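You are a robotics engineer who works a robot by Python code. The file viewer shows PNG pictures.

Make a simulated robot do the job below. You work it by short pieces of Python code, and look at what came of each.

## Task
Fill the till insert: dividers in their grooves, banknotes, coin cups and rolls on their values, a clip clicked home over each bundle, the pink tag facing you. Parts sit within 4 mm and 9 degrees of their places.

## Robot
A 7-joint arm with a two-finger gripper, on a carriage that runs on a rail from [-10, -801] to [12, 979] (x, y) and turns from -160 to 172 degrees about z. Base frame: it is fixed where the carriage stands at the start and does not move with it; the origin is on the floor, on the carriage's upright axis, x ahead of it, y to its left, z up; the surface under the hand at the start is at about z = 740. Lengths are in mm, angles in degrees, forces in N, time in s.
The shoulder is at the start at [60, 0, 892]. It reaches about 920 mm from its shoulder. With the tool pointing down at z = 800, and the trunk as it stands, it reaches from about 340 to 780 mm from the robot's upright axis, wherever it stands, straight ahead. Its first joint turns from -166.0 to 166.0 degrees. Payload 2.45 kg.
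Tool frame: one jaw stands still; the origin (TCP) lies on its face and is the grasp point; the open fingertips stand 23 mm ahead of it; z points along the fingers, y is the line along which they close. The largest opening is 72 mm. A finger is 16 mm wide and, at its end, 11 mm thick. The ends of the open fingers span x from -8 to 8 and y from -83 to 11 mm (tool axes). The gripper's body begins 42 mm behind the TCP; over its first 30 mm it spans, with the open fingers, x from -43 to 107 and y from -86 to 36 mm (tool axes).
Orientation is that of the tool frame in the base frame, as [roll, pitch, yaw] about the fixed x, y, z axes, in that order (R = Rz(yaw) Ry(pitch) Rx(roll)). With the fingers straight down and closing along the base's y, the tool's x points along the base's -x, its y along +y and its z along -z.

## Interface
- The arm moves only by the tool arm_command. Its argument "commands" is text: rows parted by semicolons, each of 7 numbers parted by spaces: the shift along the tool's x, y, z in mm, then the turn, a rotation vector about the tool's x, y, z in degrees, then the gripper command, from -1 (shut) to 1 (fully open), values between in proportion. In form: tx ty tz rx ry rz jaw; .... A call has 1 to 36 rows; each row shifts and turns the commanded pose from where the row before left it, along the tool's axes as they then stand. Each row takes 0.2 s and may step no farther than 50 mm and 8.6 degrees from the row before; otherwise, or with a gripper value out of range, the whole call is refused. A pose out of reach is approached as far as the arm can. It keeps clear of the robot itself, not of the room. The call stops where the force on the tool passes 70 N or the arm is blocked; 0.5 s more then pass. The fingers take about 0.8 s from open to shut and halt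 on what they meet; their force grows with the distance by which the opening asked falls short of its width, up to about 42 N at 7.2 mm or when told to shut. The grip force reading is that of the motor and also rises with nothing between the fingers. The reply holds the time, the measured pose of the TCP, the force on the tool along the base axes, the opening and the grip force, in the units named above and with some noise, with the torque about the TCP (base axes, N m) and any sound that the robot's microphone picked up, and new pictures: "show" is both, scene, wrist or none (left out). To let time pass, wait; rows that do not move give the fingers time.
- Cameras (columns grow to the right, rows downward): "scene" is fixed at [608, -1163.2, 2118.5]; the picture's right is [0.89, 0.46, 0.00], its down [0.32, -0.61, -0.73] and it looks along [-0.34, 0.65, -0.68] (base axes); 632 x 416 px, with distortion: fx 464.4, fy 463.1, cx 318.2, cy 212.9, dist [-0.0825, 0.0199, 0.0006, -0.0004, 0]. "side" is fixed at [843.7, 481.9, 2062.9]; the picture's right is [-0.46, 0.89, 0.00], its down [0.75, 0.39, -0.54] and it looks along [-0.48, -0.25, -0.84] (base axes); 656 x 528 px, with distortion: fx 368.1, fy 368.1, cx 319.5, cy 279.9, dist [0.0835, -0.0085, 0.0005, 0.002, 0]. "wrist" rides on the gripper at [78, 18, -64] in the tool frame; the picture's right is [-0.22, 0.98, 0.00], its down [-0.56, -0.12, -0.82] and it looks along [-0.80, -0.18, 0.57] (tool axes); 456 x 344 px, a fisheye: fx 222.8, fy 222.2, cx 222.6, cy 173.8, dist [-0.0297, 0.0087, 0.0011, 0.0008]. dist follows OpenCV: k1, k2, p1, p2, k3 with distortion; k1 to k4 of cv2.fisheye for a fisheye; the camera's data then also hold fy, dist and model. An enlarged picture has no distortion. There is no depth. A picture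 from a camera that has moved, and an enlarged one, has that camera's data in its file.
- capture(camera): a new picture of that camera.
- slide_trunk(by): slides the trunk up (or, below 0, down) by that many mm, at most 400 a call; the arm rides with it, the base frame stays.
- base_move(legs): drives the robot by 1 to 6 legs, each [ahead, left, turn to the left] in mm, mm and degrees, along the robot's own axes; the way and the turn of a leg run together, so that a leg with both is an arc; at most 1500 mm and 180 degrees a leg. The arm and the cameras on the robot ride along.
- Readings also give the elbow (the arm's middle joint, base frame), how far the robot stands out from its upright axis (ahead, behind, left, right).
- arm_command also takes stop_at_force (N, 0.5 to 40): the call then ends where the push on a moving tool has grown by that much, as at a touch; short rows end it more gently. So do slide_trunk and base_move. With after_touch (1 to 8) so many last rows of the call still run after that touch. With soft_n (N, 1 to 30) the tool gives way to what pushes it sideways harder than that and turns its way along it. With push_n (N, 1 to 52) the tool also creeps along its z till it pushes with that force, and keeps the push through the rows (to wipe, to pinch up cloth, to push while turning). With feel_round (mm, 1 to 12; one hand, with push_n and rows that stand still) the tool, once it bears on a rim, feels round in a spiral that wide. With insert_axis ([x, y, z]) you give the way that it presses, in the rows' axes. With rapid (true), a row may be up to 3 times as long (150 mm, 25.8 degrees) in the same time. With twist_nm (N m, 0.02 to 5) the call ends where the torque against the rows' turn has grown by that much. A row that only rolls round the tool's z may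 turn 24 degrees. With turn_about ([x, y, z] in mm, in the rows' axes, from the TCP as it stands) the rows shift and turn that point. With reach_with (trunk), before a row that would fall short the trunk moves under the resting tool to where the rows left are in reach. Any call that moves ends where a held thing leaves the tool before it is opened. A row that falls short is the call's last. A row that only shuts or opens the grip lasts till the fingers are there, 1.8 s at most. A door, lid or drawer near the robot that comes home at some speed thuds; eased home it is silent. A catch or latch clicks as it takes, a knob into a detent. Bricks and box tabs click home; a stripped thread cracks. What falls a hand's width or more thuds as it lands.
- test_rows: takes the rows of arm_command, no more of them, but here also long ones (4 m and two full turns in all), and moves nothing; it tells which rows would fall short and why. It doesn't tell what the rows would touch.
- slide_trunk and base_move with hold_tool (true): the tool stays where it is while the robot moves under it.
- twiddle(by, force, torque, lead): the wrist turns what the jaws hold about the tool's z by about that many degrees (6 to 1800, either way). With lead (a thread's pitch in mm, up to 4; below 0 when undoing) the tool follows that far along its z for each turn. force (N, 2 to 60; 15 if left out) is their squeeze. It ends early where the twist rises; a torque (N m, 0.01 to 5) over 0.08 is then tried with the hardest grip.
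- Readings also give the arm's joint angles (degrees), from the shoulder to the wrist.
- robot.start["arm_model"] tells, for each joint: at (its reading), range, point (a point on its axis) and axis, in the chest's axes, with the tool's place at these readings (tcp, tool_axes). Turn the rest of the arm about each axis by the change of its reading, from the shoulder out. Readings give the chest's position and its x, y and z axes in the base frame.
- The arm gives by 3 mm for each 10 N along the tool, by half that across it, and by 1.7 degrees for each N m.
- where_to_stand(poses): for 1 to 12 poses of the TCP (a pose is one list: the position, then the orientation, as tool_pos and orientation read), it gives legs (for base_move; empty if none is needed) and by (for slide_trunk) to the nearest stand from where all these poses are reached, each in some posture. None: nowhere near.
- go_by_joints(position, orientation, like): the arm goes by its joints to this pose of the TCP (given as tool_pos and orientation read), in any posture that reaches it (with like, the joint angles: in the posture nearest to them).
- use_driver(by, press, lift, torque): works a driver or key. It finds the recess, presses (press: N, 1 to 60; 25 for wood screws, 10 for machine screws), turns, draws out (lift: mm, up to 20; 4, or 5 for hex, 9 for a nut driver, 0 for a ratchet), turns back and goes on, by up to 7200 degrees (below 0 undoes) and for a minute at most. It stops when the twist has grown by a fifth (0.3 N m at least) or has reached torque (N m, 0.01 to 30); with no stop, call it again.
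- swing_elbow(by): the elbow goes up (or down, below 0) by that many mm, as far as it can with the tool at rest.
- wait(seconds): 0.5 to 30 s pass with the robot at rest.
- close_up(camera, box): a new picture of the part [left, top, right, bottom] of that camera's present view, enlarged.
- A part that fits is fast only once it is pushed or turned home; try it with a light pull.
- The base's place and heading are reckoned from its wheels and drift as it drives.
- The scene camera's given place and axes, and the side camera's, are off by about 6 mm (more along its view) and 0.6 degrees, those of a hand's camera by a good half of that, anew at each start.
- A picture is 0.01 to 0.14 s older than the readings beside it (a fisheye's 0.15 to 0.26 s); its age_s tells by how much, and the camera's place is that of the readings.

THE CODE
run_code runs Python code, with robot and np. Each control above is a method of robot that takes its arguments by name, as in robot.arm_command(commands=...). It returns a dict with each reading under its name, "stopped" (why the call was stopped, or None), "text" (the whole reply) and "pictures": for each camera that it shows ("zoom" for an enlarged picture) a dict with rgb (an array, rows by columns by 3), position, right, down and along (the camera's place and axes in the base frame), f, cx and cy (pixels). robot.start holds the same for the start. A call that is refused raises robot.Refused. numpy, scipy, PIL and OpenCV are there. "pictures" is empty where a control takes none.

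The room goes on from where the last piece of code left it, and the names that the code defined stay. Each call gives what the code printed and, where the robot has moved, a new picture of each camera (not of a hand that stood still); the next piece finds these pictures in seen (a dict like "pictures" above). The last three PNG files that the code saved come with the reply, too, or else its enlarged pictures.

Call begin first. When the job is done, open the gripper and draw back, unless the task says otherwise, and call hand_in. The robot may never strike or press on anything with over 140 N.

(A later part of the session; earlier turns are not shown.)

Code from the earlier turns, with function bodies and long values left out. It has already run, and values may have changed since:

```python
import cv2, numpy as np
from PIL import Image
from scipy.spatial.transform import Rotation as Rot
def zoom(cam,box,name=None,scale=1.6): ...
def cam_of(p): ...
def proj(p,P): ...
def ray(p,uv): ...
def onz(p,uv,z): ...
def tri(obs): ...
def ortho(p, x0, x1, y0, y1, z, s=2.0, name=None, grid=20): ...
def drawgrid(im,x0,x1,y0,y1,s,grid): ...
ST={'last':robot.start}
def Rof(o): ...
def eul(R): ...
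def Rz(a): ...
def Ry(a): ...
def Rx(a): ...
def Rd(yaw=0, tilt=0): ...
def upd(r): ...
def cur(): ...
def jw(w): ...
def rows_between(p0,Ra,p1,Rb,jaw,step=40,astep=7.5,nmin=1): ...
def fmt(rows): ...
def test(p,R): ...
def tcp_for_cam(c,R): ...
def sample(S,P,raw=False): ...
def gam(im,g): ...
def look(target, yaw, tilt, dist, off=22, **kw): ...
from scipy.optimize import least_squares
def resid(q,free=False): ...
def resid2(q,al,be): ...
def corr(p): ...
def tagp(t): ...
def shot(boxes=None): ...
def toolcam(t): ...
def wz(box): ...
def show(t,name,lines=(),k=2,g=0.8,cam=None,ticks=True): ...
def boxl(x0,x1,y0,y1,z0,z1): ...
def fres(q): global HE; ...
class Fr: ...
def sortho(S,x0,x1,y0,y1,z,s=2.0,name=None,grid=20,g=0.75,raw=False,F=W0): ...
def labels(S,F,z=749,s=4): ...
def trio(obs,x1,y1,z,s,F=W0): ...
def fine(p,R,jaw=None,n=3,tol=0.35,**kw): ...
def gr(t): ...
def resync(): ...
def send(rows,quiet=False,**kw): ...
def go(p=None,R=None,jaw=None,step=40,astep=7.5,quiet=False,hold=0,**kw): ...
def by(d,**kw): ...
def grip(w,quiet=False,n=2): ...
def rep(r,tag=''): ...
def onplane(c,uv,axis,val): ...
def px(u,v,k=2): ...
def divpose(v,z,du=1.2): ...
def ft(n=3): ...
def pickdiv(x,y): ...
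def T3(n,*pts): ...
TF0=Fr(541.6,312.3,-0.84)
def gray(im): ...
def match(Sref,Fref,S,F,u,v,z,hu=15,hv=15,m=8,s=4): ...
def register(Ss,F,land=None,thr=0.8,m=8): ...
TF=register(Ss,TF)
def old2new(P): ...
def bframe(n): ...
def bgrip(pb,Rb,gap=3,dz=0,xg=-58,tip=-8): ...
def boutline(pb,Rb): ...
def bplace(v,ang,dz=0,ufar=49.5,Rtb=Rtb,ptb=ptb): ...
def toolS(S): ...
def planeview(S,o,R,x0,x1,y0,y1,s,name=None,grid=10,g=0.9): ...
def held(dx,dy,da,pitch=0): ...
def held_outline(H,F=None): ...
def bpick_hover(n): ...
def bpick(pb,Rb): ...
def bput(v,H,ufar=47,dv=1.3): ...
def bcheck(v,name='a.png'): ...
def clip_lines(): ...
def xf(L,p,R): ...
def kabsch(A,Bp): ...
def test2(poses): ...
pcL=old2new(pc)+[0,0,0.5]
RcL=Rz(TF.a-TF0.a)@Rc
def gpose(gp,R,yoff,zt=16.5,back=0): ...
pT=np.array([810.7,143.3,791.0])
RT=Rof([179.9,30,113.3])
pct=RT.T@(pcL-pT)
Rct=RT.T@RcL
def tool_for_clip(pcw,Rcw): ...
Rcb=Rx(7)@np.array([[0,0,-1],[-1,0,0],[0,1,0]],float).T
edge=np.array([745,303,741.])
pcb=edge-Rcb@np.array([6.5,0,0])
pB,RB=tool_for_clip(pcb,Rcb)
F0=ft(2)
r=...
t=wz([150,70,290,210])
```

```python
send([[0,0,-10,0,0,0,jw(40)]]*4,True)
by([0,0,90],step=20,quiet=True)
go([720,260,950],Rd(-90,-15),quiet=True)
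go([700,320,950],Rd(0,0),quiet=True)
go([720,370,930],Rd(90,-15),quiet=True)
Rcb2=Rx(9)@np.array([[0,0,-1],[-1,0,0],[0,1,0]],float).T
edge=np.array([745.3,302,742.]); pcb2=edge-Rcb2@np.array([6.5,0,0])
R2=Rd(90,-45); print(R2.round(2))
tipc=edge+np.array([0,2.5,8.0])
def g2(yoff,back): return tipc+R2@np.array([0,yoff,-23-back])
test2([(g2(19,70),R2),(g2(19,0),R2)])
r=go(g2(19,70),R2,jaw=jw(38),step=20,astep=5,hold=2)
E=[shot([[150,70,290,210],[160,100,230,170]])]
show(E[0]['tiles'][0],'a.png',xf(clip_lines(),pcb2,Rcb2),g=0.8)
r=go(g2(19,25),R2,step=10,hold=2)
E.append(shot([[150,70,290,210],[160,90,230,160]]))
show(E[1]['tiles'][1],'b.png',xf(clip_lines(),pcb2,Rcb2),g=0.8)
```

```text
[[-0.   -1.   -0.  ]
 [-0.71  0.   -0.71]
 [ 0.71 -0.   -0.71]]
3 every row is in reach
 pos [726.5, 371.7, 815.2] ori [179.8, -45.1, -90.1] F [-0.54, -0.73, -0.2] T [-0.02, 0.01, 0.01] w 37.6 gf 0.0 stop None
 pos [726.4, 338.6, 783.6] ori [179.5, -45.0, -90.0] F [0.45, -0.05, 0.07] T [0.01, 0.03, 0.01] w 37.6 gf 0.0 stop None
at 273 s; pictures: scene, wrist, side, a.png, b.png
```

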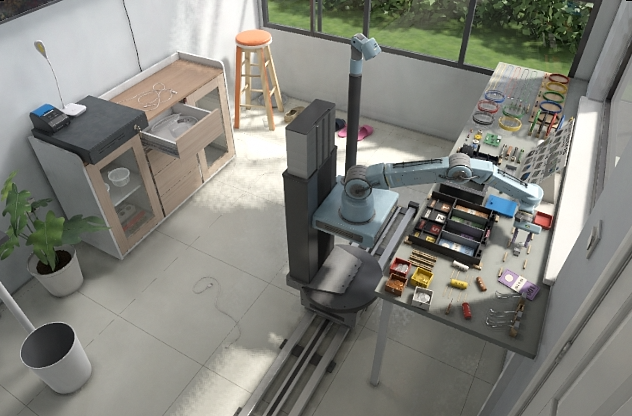

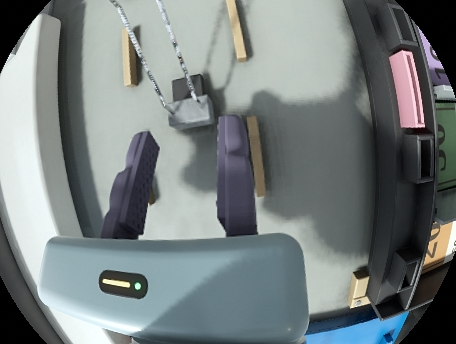

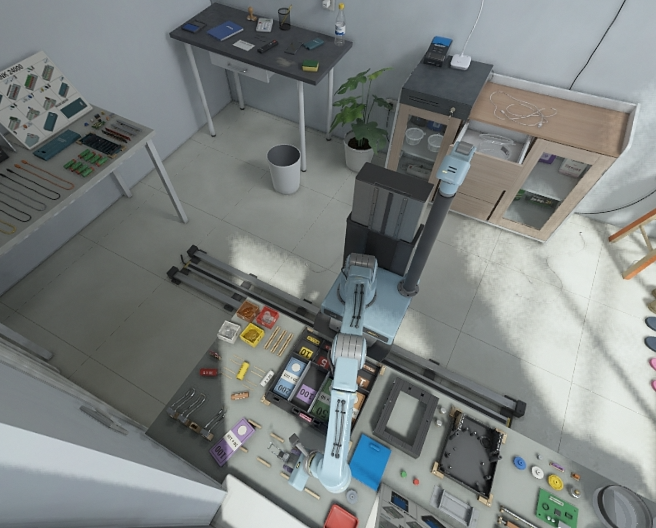

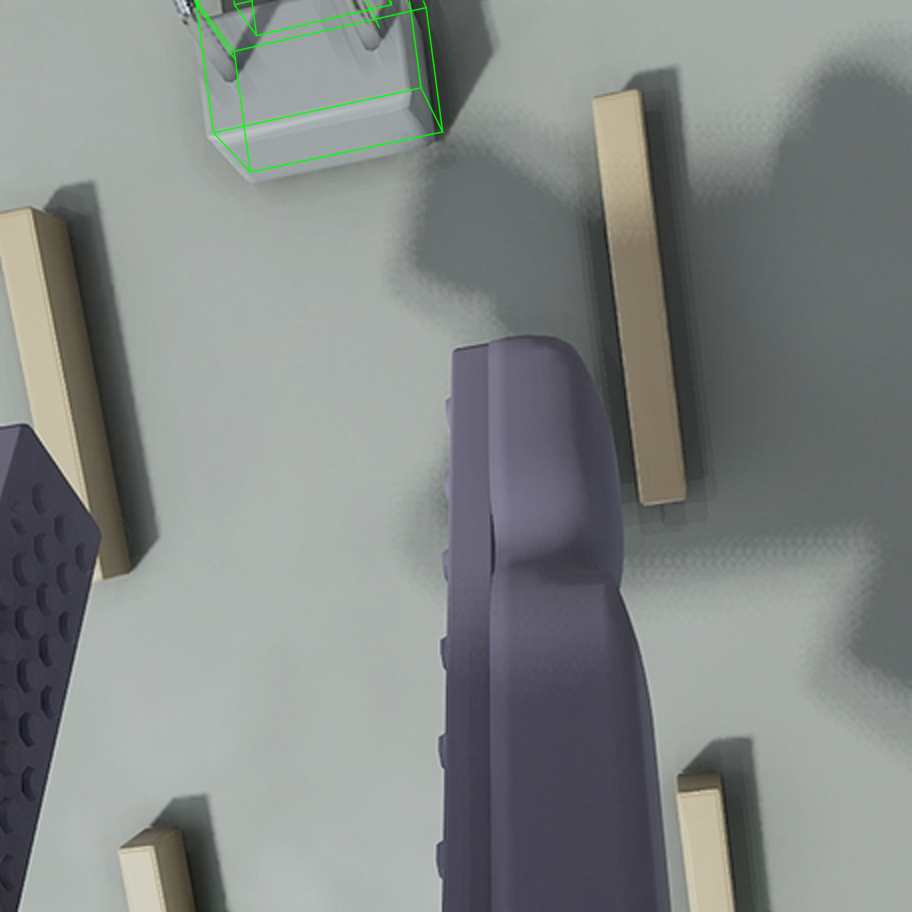

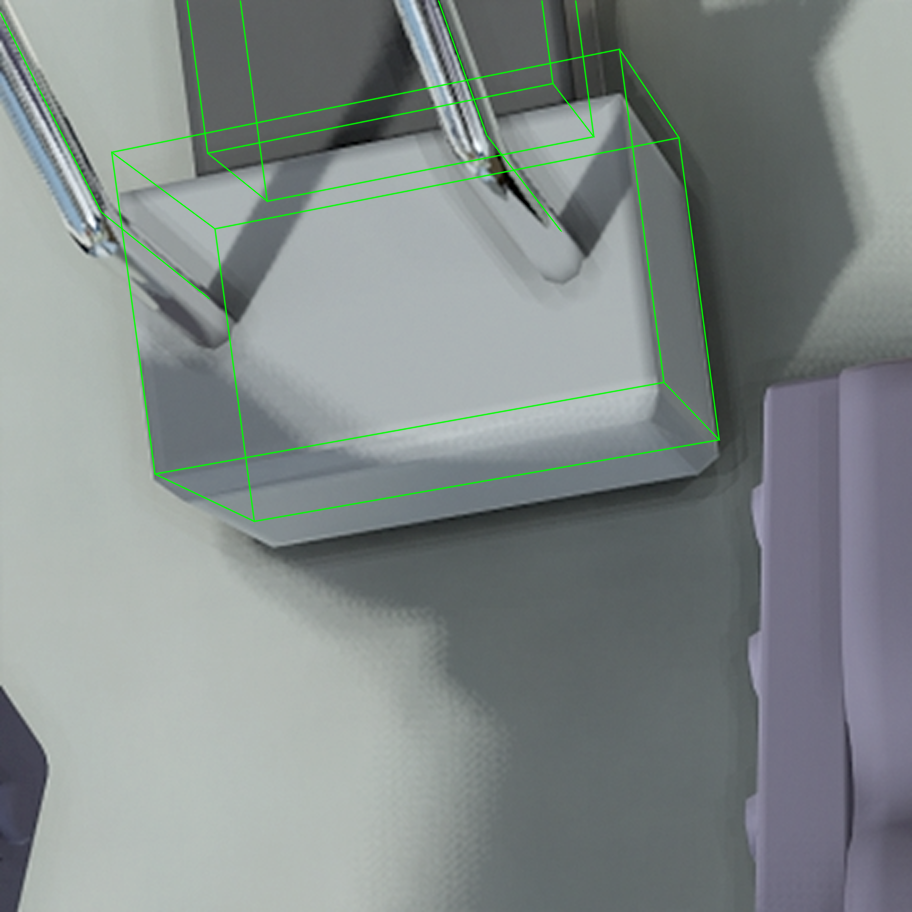

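```python
edge=np.array([745.3,303.7,742.]); pcb2=edge-Rcb2@np.array([6.5,0,0]); tipc=edge+np.array([0,1.5,8.0])
r=go(g2(18,0),R2,step=4,stop_at_force=3,hold=1)
if not r['stopped']:
    go(g2(13.8,0),R2,step=1.5,quiet=True)
    send([[0]*6+[jw(31)]],True); r=grip(20,n=3); pT,RT=ST['p'].copy(),ST['R'].copy()
    r=by([0,0,25],step=4,hold=2,stop_at_force=4)
    pct=RT.T@(pcb2-pT); Rct=RT.T@Rcb2; pct[1]=-13; print(pct,Rct.round(2))
    t=wz([100,0,300,200]); show(t,'a.png',xf(clip_lines(),pct,Rct),g=0.8,cam=toolcam(t))
    t2=wz([160,90,240,170]); show(t2,'b.png',xf(clip_lines(),pct,Rct),g=0.8,cam=toolcam(t2))
```

```text
pos [726.2, 322.4, 766.2] ori [-179.7, -44.8, -89.9] F [0.5, 0.4, -0.4] T [-0.01, 0.03, 0.0] w 37.6 gf 0.1 stop None
 pos [732.0, 321.8, 767.3] ori [-179.8, -44.8, -90.5] F [0.24, -0.05, 0.16] T [-0.01, 0.03, 0.01] w 24.8 gf 24.4 stop None
 pos [731.8, 321.4, 791.6] ori [-179.8, -44.8, -90.3] F [0.21, 0.01, -0.29] T [0.01, 0.0, 0.03] w 24.8 gf 25.5 stop None
[  0.47346122 -13.          26.21915604] [[-0.81  0.   -0.59]
 [ 0.    1.    0.  ]
 [ 0.59  0.   -0.81]]
at 280 s; pictures: scene, wrist, side, a.png, b.png
```

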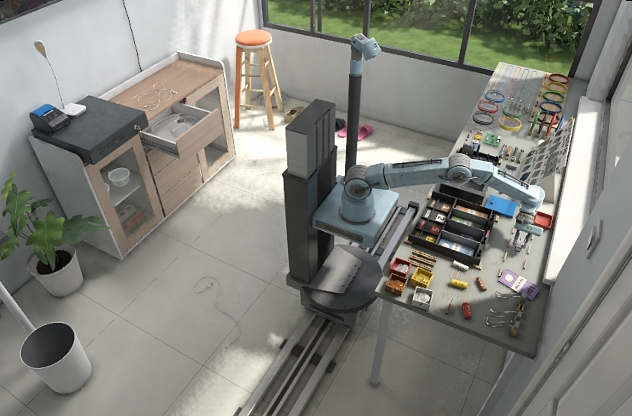

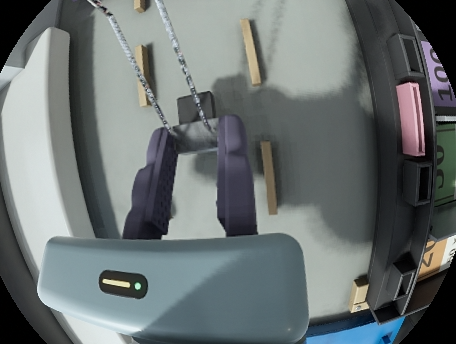

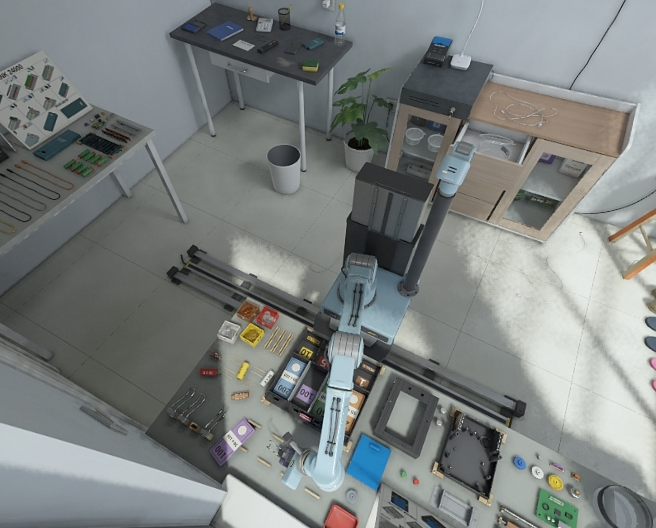

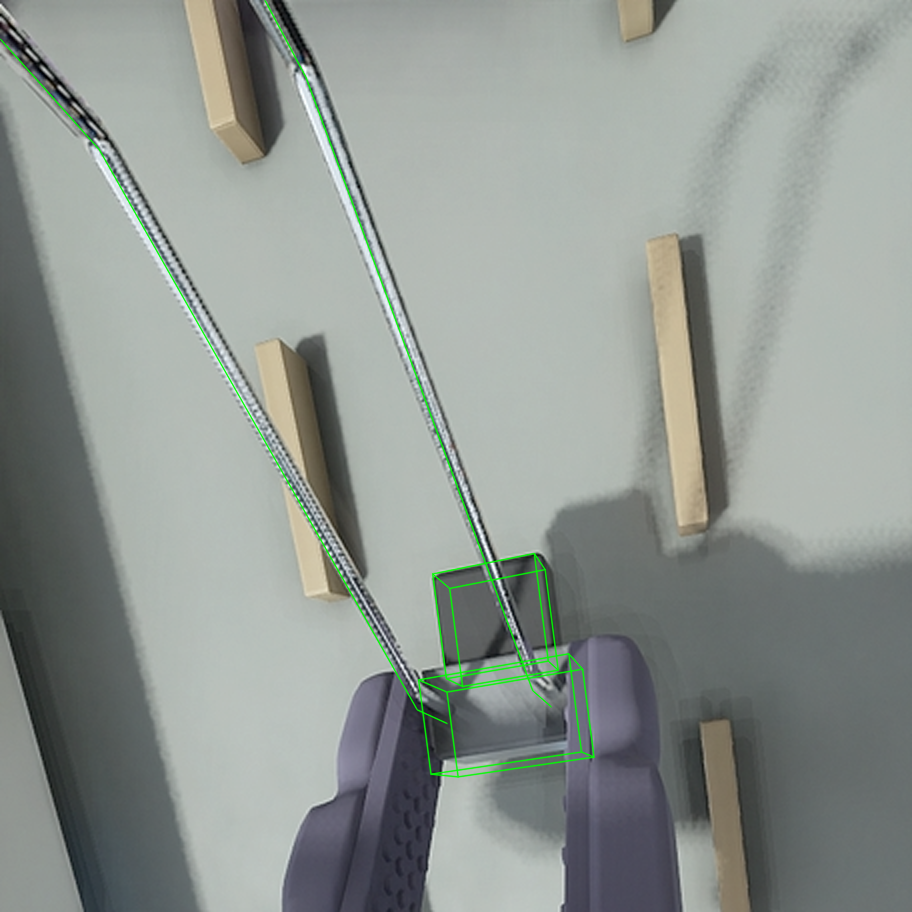

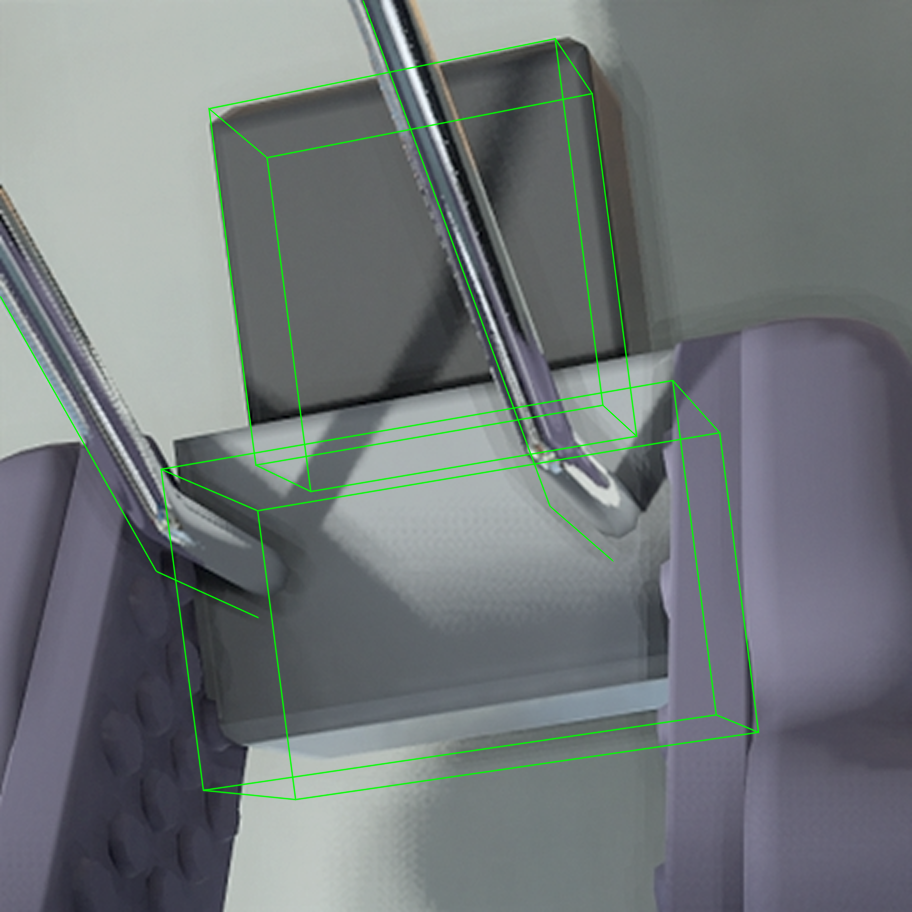

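```python
ca,cb=toolcam(t),toolcam(t2)
def cm(q): 
    L,Hh,hw,pw=q[6:10]
    return [(cb,(174,441),(-6.5,-13,0)),(cb,(218,742),(-6.5,-13,Hh)),(cb,(211,122),(-4,-pw,-L)),(cb,(590,54),(-4,pw,-L)),(cb,(272,574),(-6.5,-9,hw)),(cb,(622,515),(-6.5,9,hw)),
    (cb,(165,522),(-18.5,-9,hw-0.7)),(cb,(545,462),(-18.5,9,hw-0.7)),(ca,(100,147),(-67.5,-9,hw-38.7)),(ca,(305,70),(-67.5,9,hw-38.7))]
def res(q):
    R=Rct@Rot.from_rotvec(q[3:6],degrees=True).as_matrix(); p=pct+q[:3]; o=[]
    for c,uv,P in cm(q):
        d=ray(c,px(*uv)); v=p+R@np.array(P)-c['position']; o+=list((v-d*(v@d))/0.25)
    return np.r_[o,(p[1]+12.6)/0.3,q[3]/0.5,q[5]/0.5,q[4]/2,q[0]/1.5,q[2]/1.5]
so=least_squares(res,[0,0,0,0,0,0,17,15,8,9]); print(so.x.round(2),np.abs(so.fun).max())
pct=pct+so.x[:3]; Rct=Rct@Rot.from_rotvec(so.x[3:6],degrees=True).as_matrix(); print(pct,Rct.round(3))
hole=old2new([804.3,3.7,780]); Rr=Rz(-0.8+TF.a-TF0.a)
pH,RH=tool_for_clip(hole+[0,0,1],Rr); print(hole,pH,eul(RH))
by([0,0,110],step=20,quiet=True)
go([715,280,920],Rd(45,0),step=25,astep=5,quiet=True)
go([740,100,900],Rd(0,25),step=25,astep=5,quiet=True)
r=go(pH+[0,0,70],RH,step=20,astep=4,quiet=True)
r=go(pH+[0,0,30],RH,step=8,hold=2)
def clip_world():
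    p,R=cur(); return p+R@pct,R@Rct
t=wz([150,40,260,150]); show(t,'a.png',xf(boxl(-4.5,4.5,-10,10,0,0)[:1]+boxl(-8,8,-14.2,14.2,0,0)[:1],hole,Rr),g=0.6)
z=zoom('scene',[490,280,550,335],'b.png')
```

```text
[-0.02  0.46  2.02  0.26  1.29  0.71 15.92 15.11  7.1   9.9 ] 1.6189966922575962
[  0.45674346 -12.54258394  28.23795714] [[-0.795  0.009 -0.607]
 [ 0.013  1.    -0.003]
 [ 0.607 -0.01  -0.795]]
[806.05802681   4.88433625 780.        ] [789.60618748  17.90019101 803.68990431] [-179.81076528   37.35597214  178.68810088]
 pos [791.3, 18.8, 834.7] ori [-179.8, 37.4, 178.7] F [-0.08, 0.04, -0.41] T [-0.01, -0.03, 0.01] w 24.8 gf 24.7 stop None
at 290 s; pictures: scene, wrist, side, a.png, b.png
```

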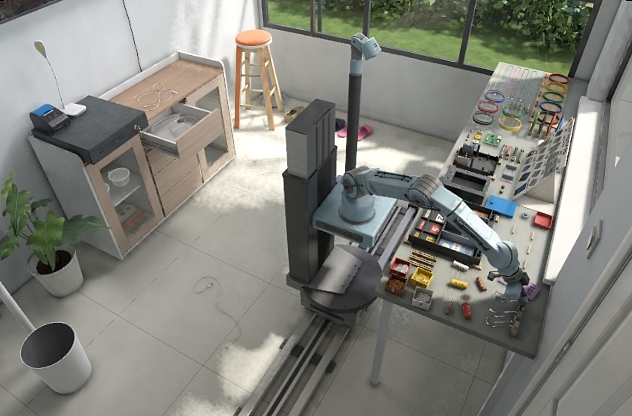

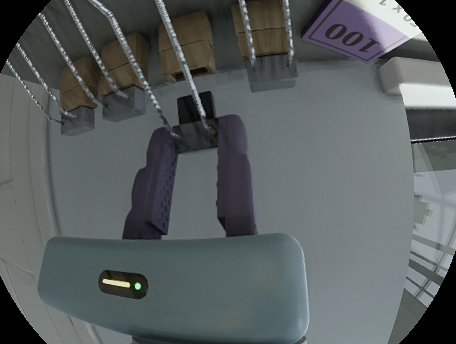

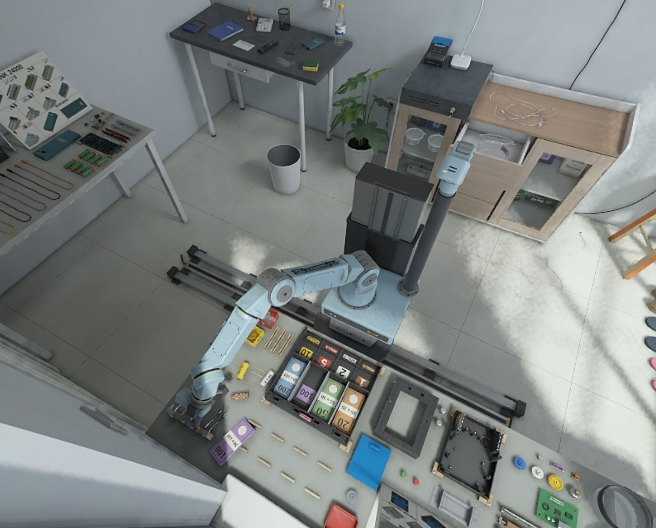

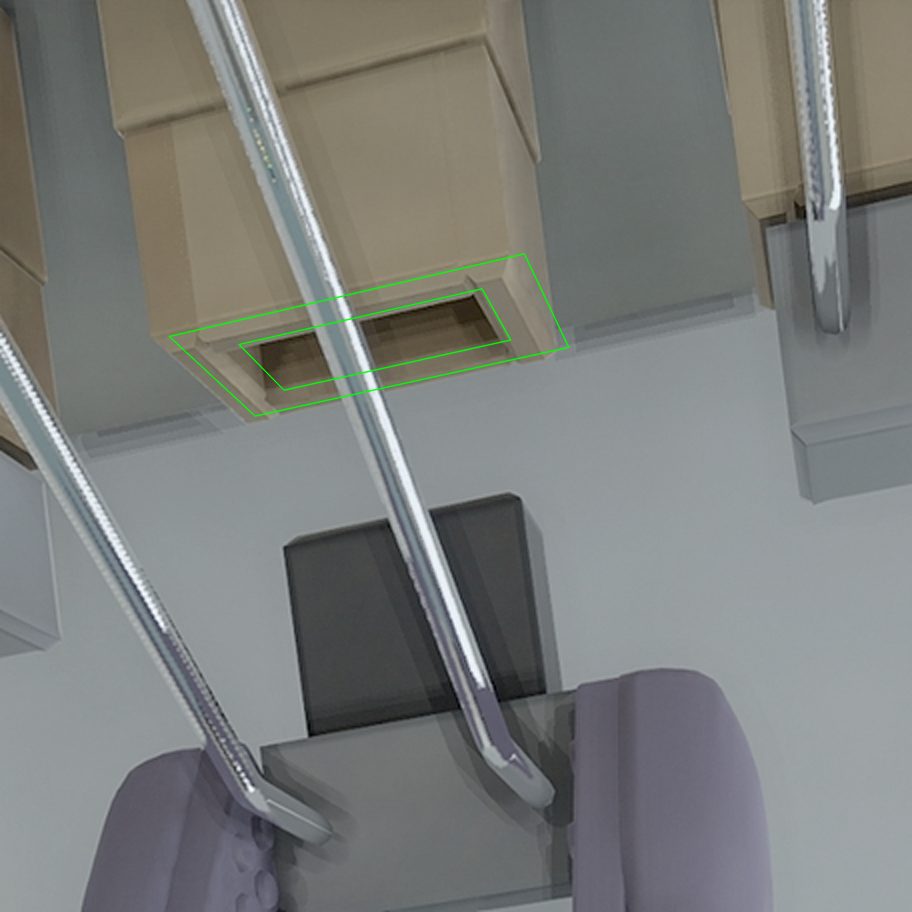

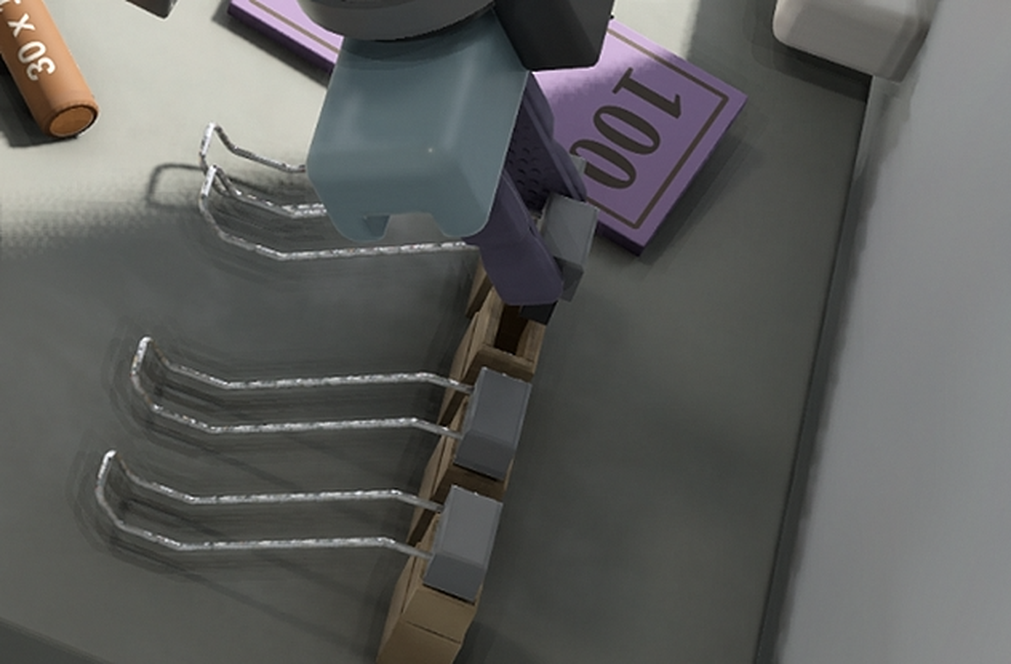

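```python
PEG=boxl(-4,4,-9.7,9.7,-16,0)
hole=hole+[-0.3,-2.0,0]
pH,RH=tool_for_clip(hole+[0,0,1],Rr)
r=go(pH+[-0.7,0,18],RH,step=4,hold=2,stop_at_force=3); print(clip_world()[0])
t=wz([160,70,240,150]); show(t,'a.png',xf(boxl(-4.5,4.5,-10,10,0,0)[:1]+boxl(-8,8,-14.2,14.2,0,0)[:1],hole,Rr),g=0.55)
z=zoom('scene',[508,297,530,317]); show(z,'b.png',g=0.5,k=1.5)
```

```text
pos [787.1, 16.1, 819.9] ori [-179.8, 37.4, 178.7] F [-0.06, -0.06, -0.08] T [0.0, 0.02, 0.03] w 24.8 gf 24.9 stop None
[803.57040618   3.08190327 797.22485661]
at 292 s; pictures: scene, wrist, side, a.png, b.png
```

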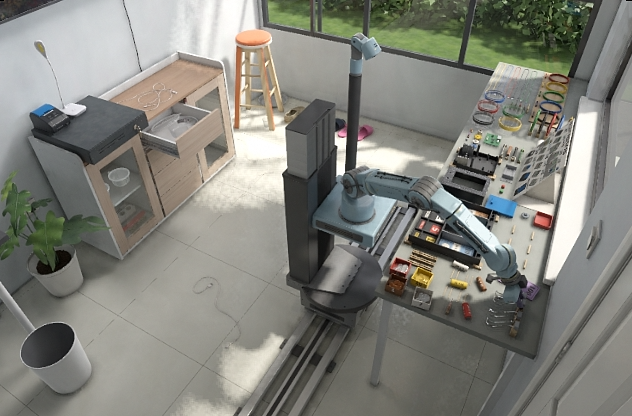

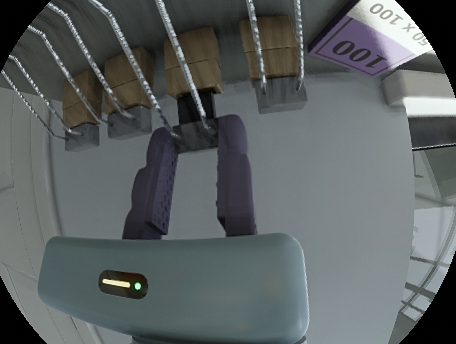

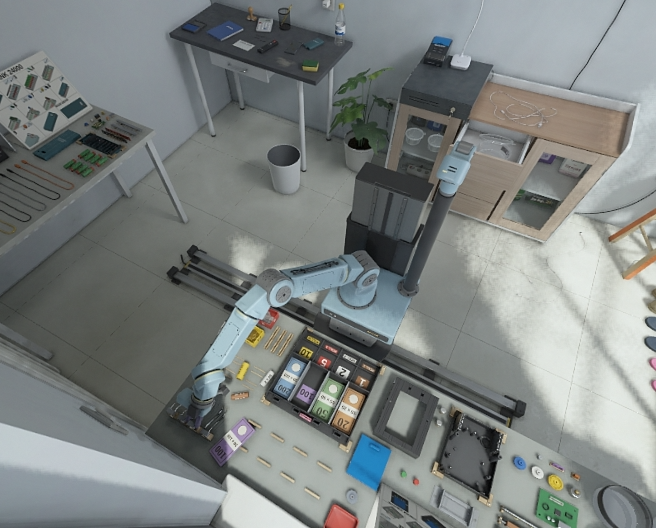

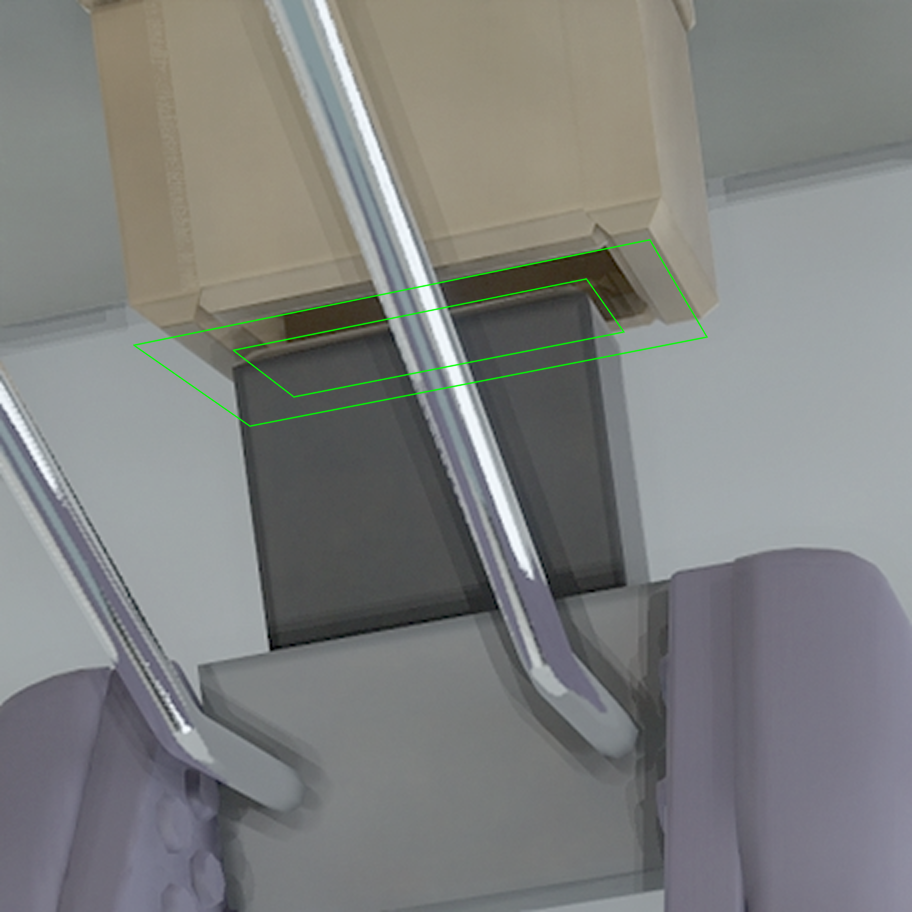

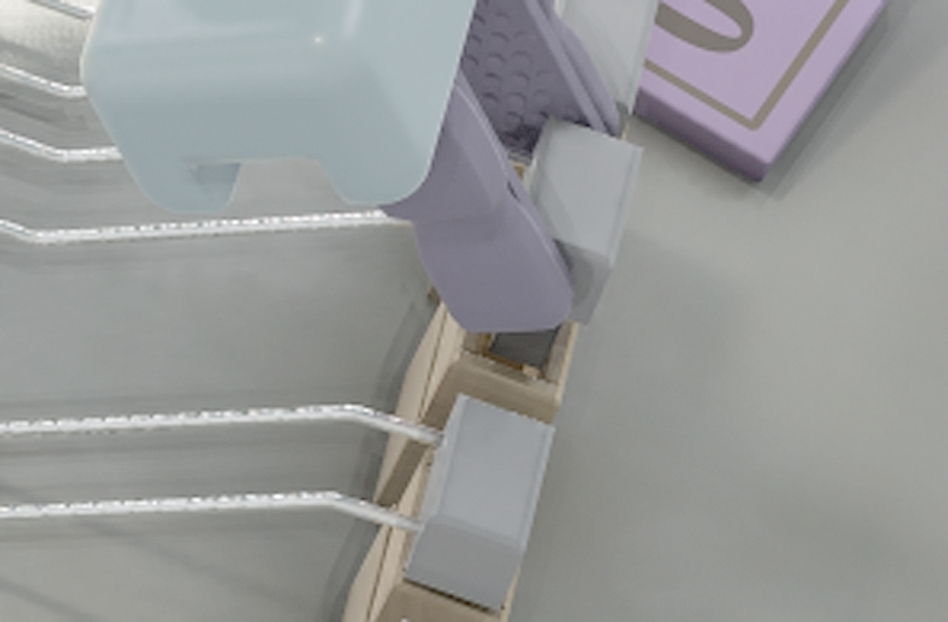

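```python
r=by([-0.3,0.4,-4],step=1,stop_at_force=3,hold=1)
if not r['stopped']: r=by([0,0,-15],step=1.5,stop_at_force=3,hold=1)
print(ft(2),clip_world()[0])
t=wz([160,70,240,150]); show(t,'a.png',g=0.55)
```

```text
pos [787.3, 16.2, 818.5] ori [-179.9, 37.4, 178.7] F [-0.1, 0.2, 0.6] T [0.01, 0.0, 0.0] w 24.8 gf 25.3 stop stopped in row 6: the force on the tool changed by as much as was asked; the commanded pose now lies on the row's line, as far along as the tool got
    stopped in row 6: the force on the tool changed by as much as was asked; the commanded pose now lies on the row's line, as far along as the tool got
(array([-0.36,  0.4 , -0.23]), array([0.005, 0.01 , 0.025]), [787.4, 16.1, 818.7]) [803.87040618   3.08190327 796.02485661]
at 294 s; pictures: scene, wrist, side, a.png
```

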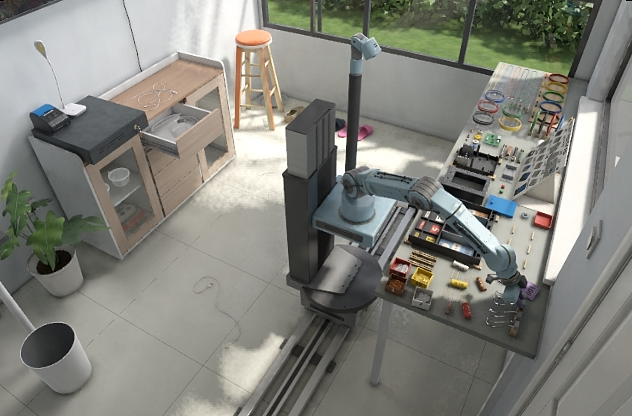

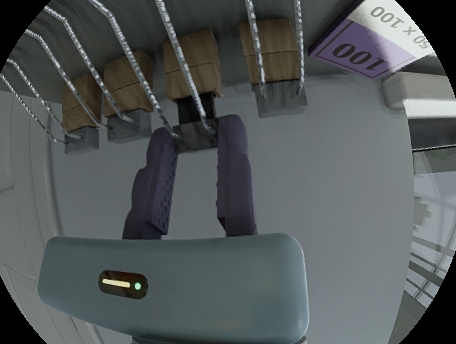

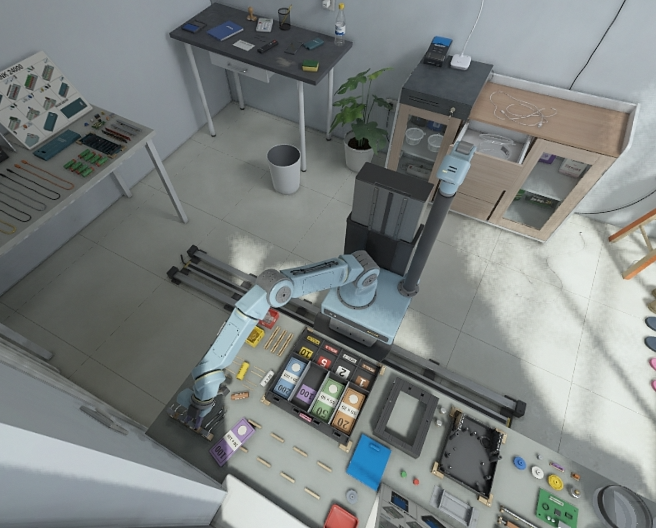

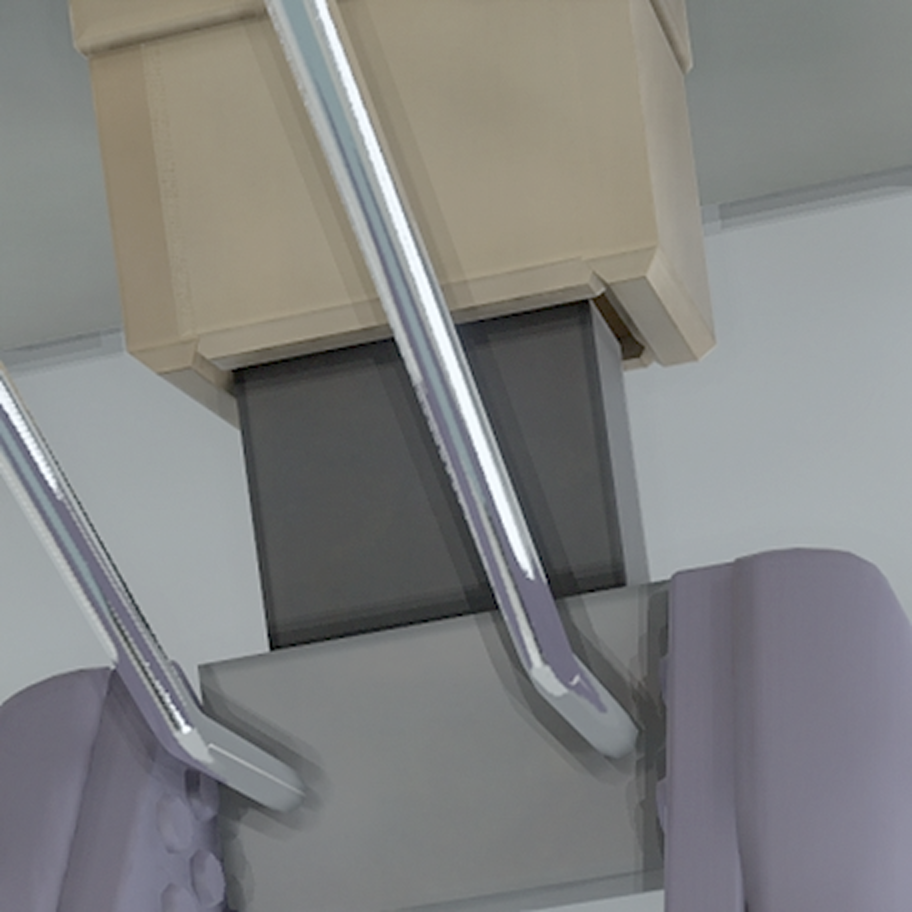

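```python
def press(depth,fmax=6,step=1.5,k=0.25,n=14):
    z0=ST['p'][2]
    for i in range(n):
        F,T,p=ft(1); print(F,T,clip_world()[0].round(1))
        d=np.array([k*F[0],k*F[1],0]); d=np.clip(d,-0.8,0.8)
        if F[2]<fmax: d[2]=-step
        elif np.hypot(F[0],F[1])<1: break
        if z0-ST['p'][2]>depth: break
        by(d,quiet=True)
press(6)
t=wz([160,70,240,150]); show(t,'a.png',g=0.55)
```

```text
[-0.22  0.55 -0.05] [0.   0.01 0.02] [804.    3.  796.2]
[-0.4   0.57  3.43] [-0.01 -0.04  0.03] [803.9   3.2 795.9]
[-1.87  1.73  4.62] [0.03 0.   0.03] [803.8   3.3 795.7]
[-0.32  0.11 -0.44] [-0.02  0.02  0.02] [804.1   4.1 790. ]
[-0.24  0.02 -0.52] [0.01 0.   0.  ] [803.6   4.4 789.7]
[0.12 0.06 0.03] [ 0.01 -0.02  0.02] [804.4   3.4 788.6]
at 300 s; pictures: scene, wrist, side, a.png
```

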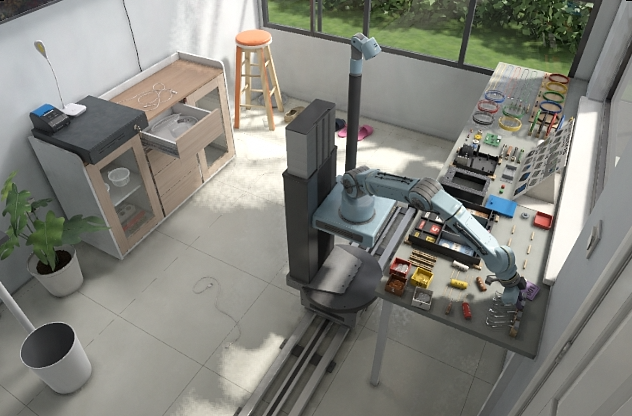

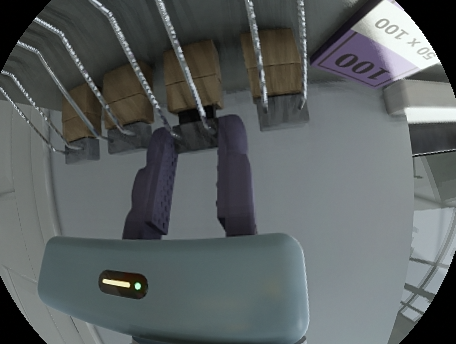

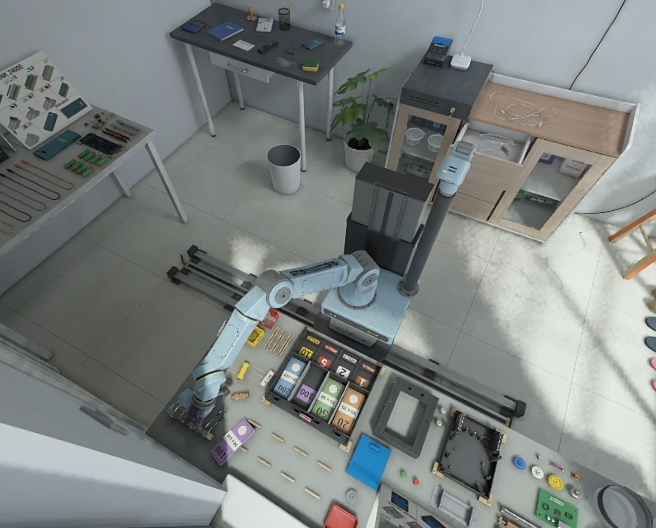

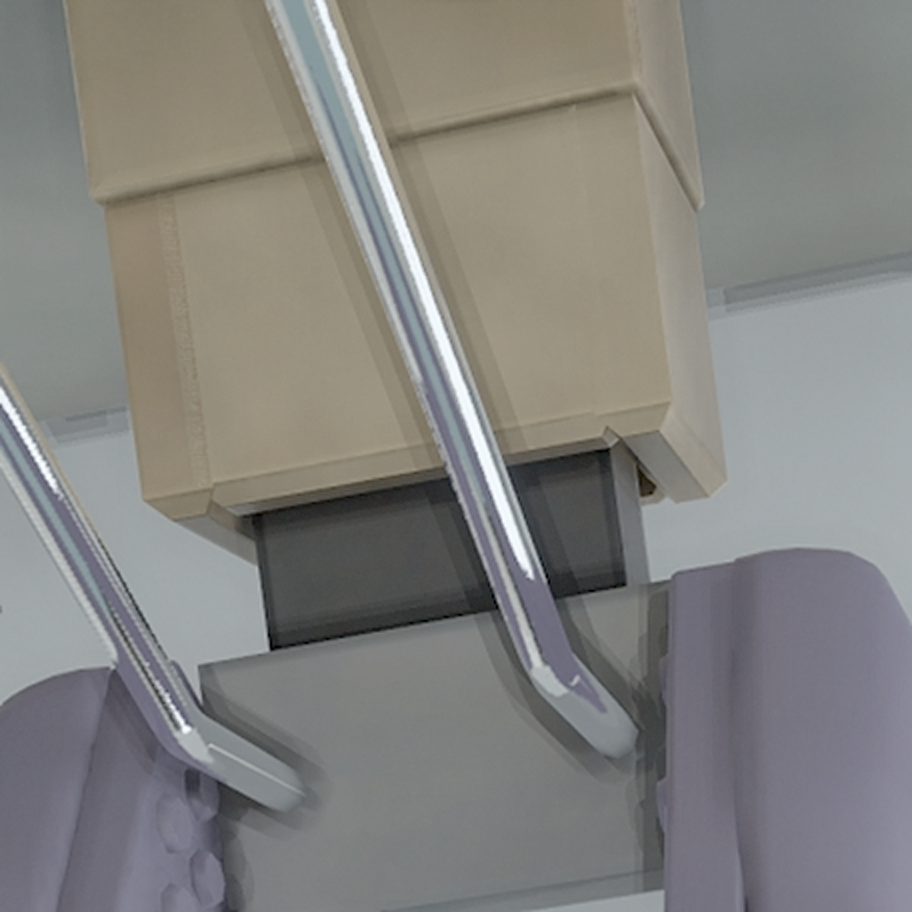

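```python
r=by([0,0,-10],step=1.2,stop_at_force=3); print(clip_world()[0]); holeB=clip_world()[0]
send([[0]*6+[jw(29)]]*2); send([[0,1.5,0,0,0,0,jw(29.5)]],True)
send([[0,0,-8,0,0,0,jw(29.5)]]*4,True); by([0,0,70],step=20,quiet=True)
G=[]
for yaw,tilt,dist,tg in [(-15,10,200,[760,130,755]),(-55,12,200,[770,130,755])]:
    p,R=look(tg,yaw,tilt,dist,24); r=go(p,R,jaw=1,hold=3); G.append(shot())
p100,R100,e=kabsch([(70,33,0),(-70,33,0),(-70,-33,0),(70,-33,0),(15.4,33,0),(-15.4,33,0),(15.4,-33,0),(-15.4,-33,0)],old2new(np.array([(856.9,141.2,764.1),(724.1,181.5,763.3),(705.7,120.4,747.4),(839.3,79.9,746.9),(805.5,156.8,763.9),(775.8,165.5,763.9),(787.3,96,748),(757.7,105,748.4)])))
print(p100,eul(R100),e)
a=[planeview(S,p100,R100,-95,85,-60,60,5) for S in G]; Image.fromarray(np.hstack(a)).save('a.png')
sortho(G[0],690,890,-120,200,780,4,'b.png',10,g=0.65);
```

```text
pos [787.0, 17.1, 804.0] ori [-179.9, 37.5, 178.7] F [1.3, -1.0, 0.5] T [0.02, -0.03, 0.05] w 24.8 gf 24.7 stop stopped in row 8: the force on the tool changed by as much as was asked; the commanded pose now lies on the row's line, as far along as the tool got
    stopped in row 8: the force on the tool changed by as much as was asked; the commanded pose now lies on the row's line, as far along as the tool got
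[803.52446428   4.12991624 781.33667594]
 pos [787.0, 17.1, 804.0] ori [-179.9, 37.5, 178.7] F [0.17, 0.12, -0.07] T [-0.04, 0.02, 0.01] w 28.7 gf 0.1 stop None
 pos [722.8, 145.6, 853.9] ori [-179.7, 10.2, 165.2] F [-0.3, 0.37, 0.12] T [-0.02, 0.03, 0.03] w 71.4 gf 0.0 stop None
 pos [749.2, 169.1, 855.3] ori [-179.7, 11.9, 124.9] F [-0.47, 0.1, 0.0] T [-0.01, 0.0, 0.03] w 71.4 gf 0.0 stop None
[782.98177383 131.91524041 755.7375    ] [ 14.23804335  -0.06471537 -16.62832872] [0.9 0.6 0.4 0.8 0.2 0.4 0.5 0.9]
at 310 s; pictures: scene, wrist, side, a.png, b.png
```

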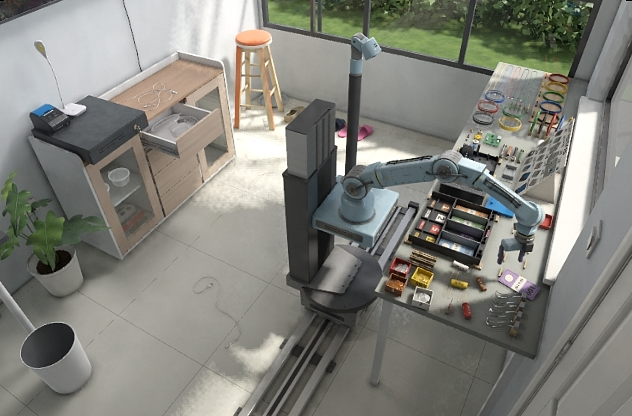

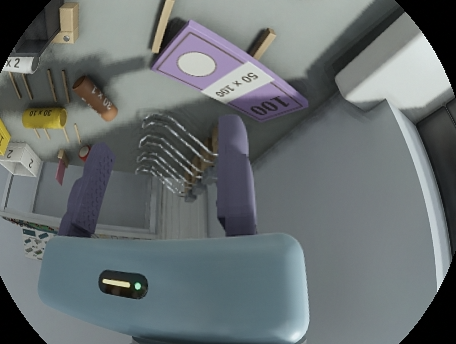

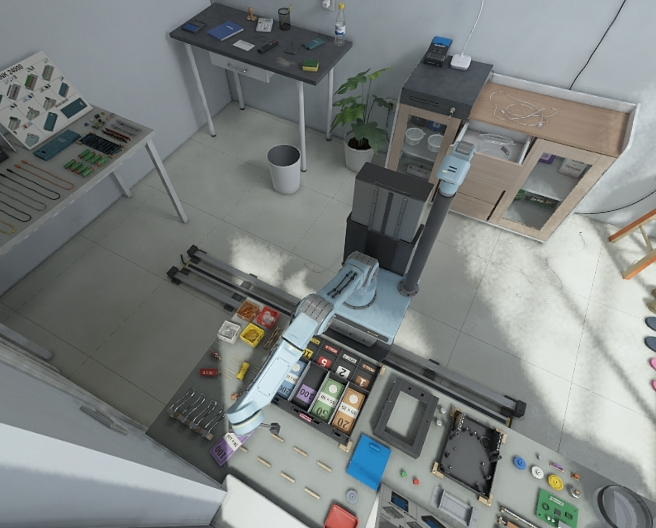

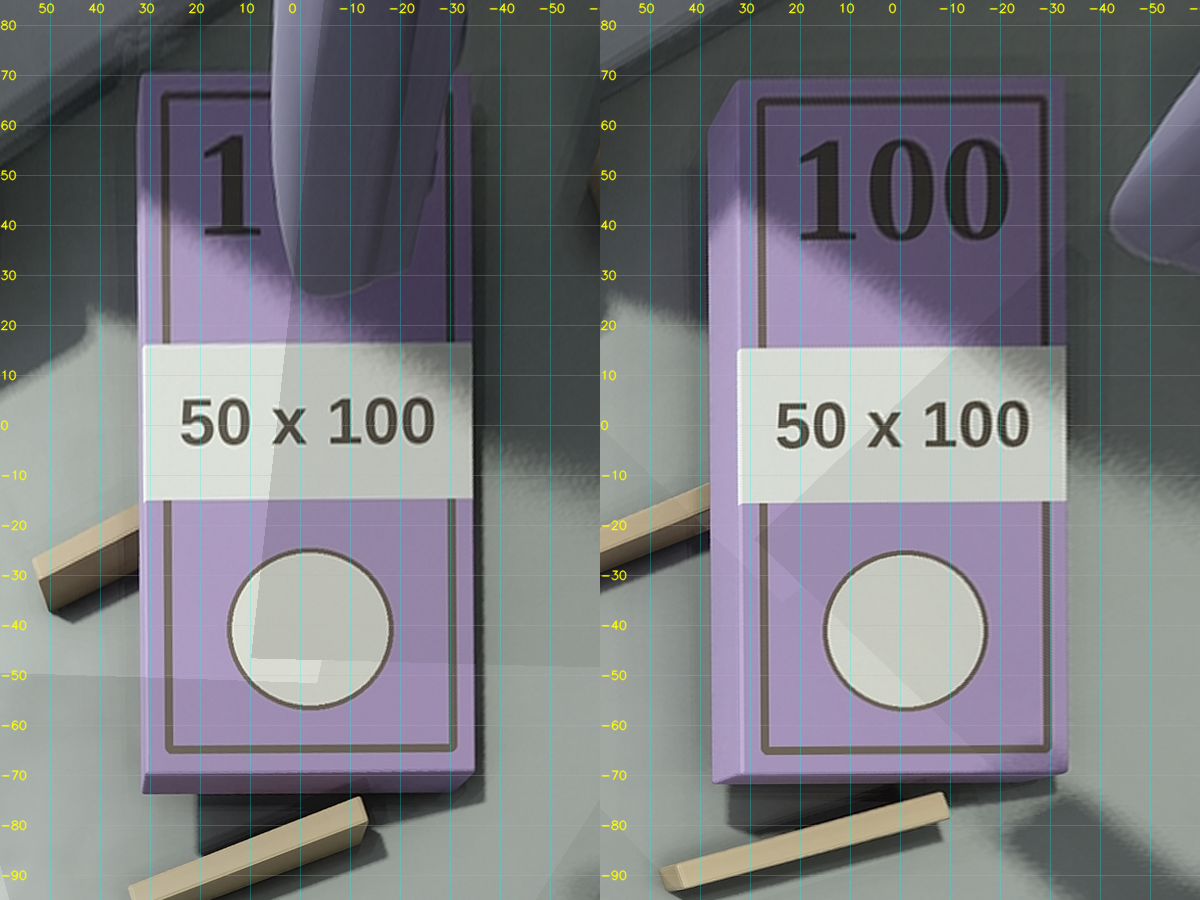

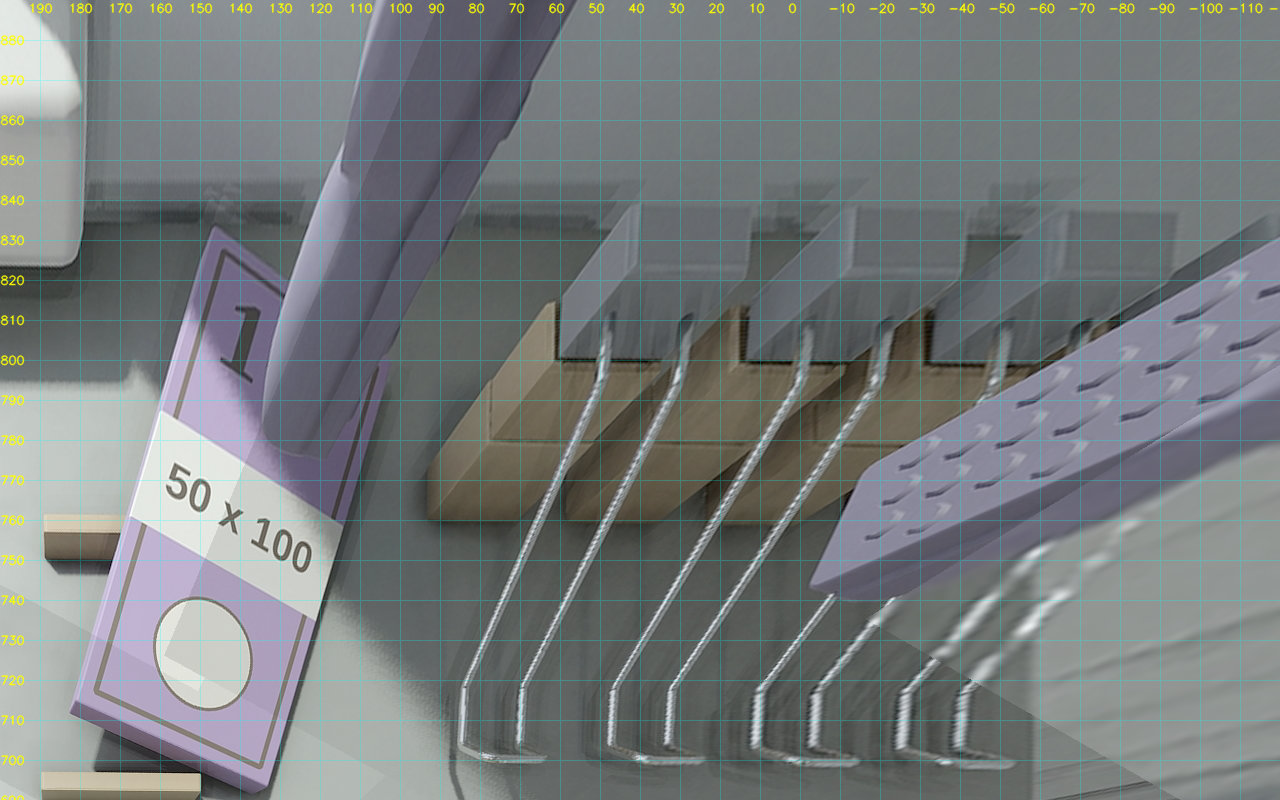

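```python
pb=p100+R100@np.array([0,-1.3,0]); Rb=R100
p,R=bgrip(pb,Rb,gap=3.5,tip=-3); test2([(p+[0,0,80],R),(p,R)])
go(p-R[:,2]*70,R,jaw=1,quiet=True)
r=go(p-R[:,2]*14,R,step=10,hold=2)
S=shot([[60,70,280,250]])
planeview(S,pb,Rb,-85,30,-50,50,7,'b.png',5); print(((ST['p']-pb)@Rb).round(1),((cur()[0]-pb)@Rb).round(1))
```

```text
3 every row is in reach
 pos [730.1, 173.7, 797.6] ori [165.5, 5.0, 161.9] F [0.19, -0.12, -0.31] T [-0.04, 0.03, 0.02] w 71.4 gf 0.0 stop None
[-61.6  36.3  34.1] [-62.6  35.8  34.5]
at 313 s; pictures: scene, wrist, side, b.png
```

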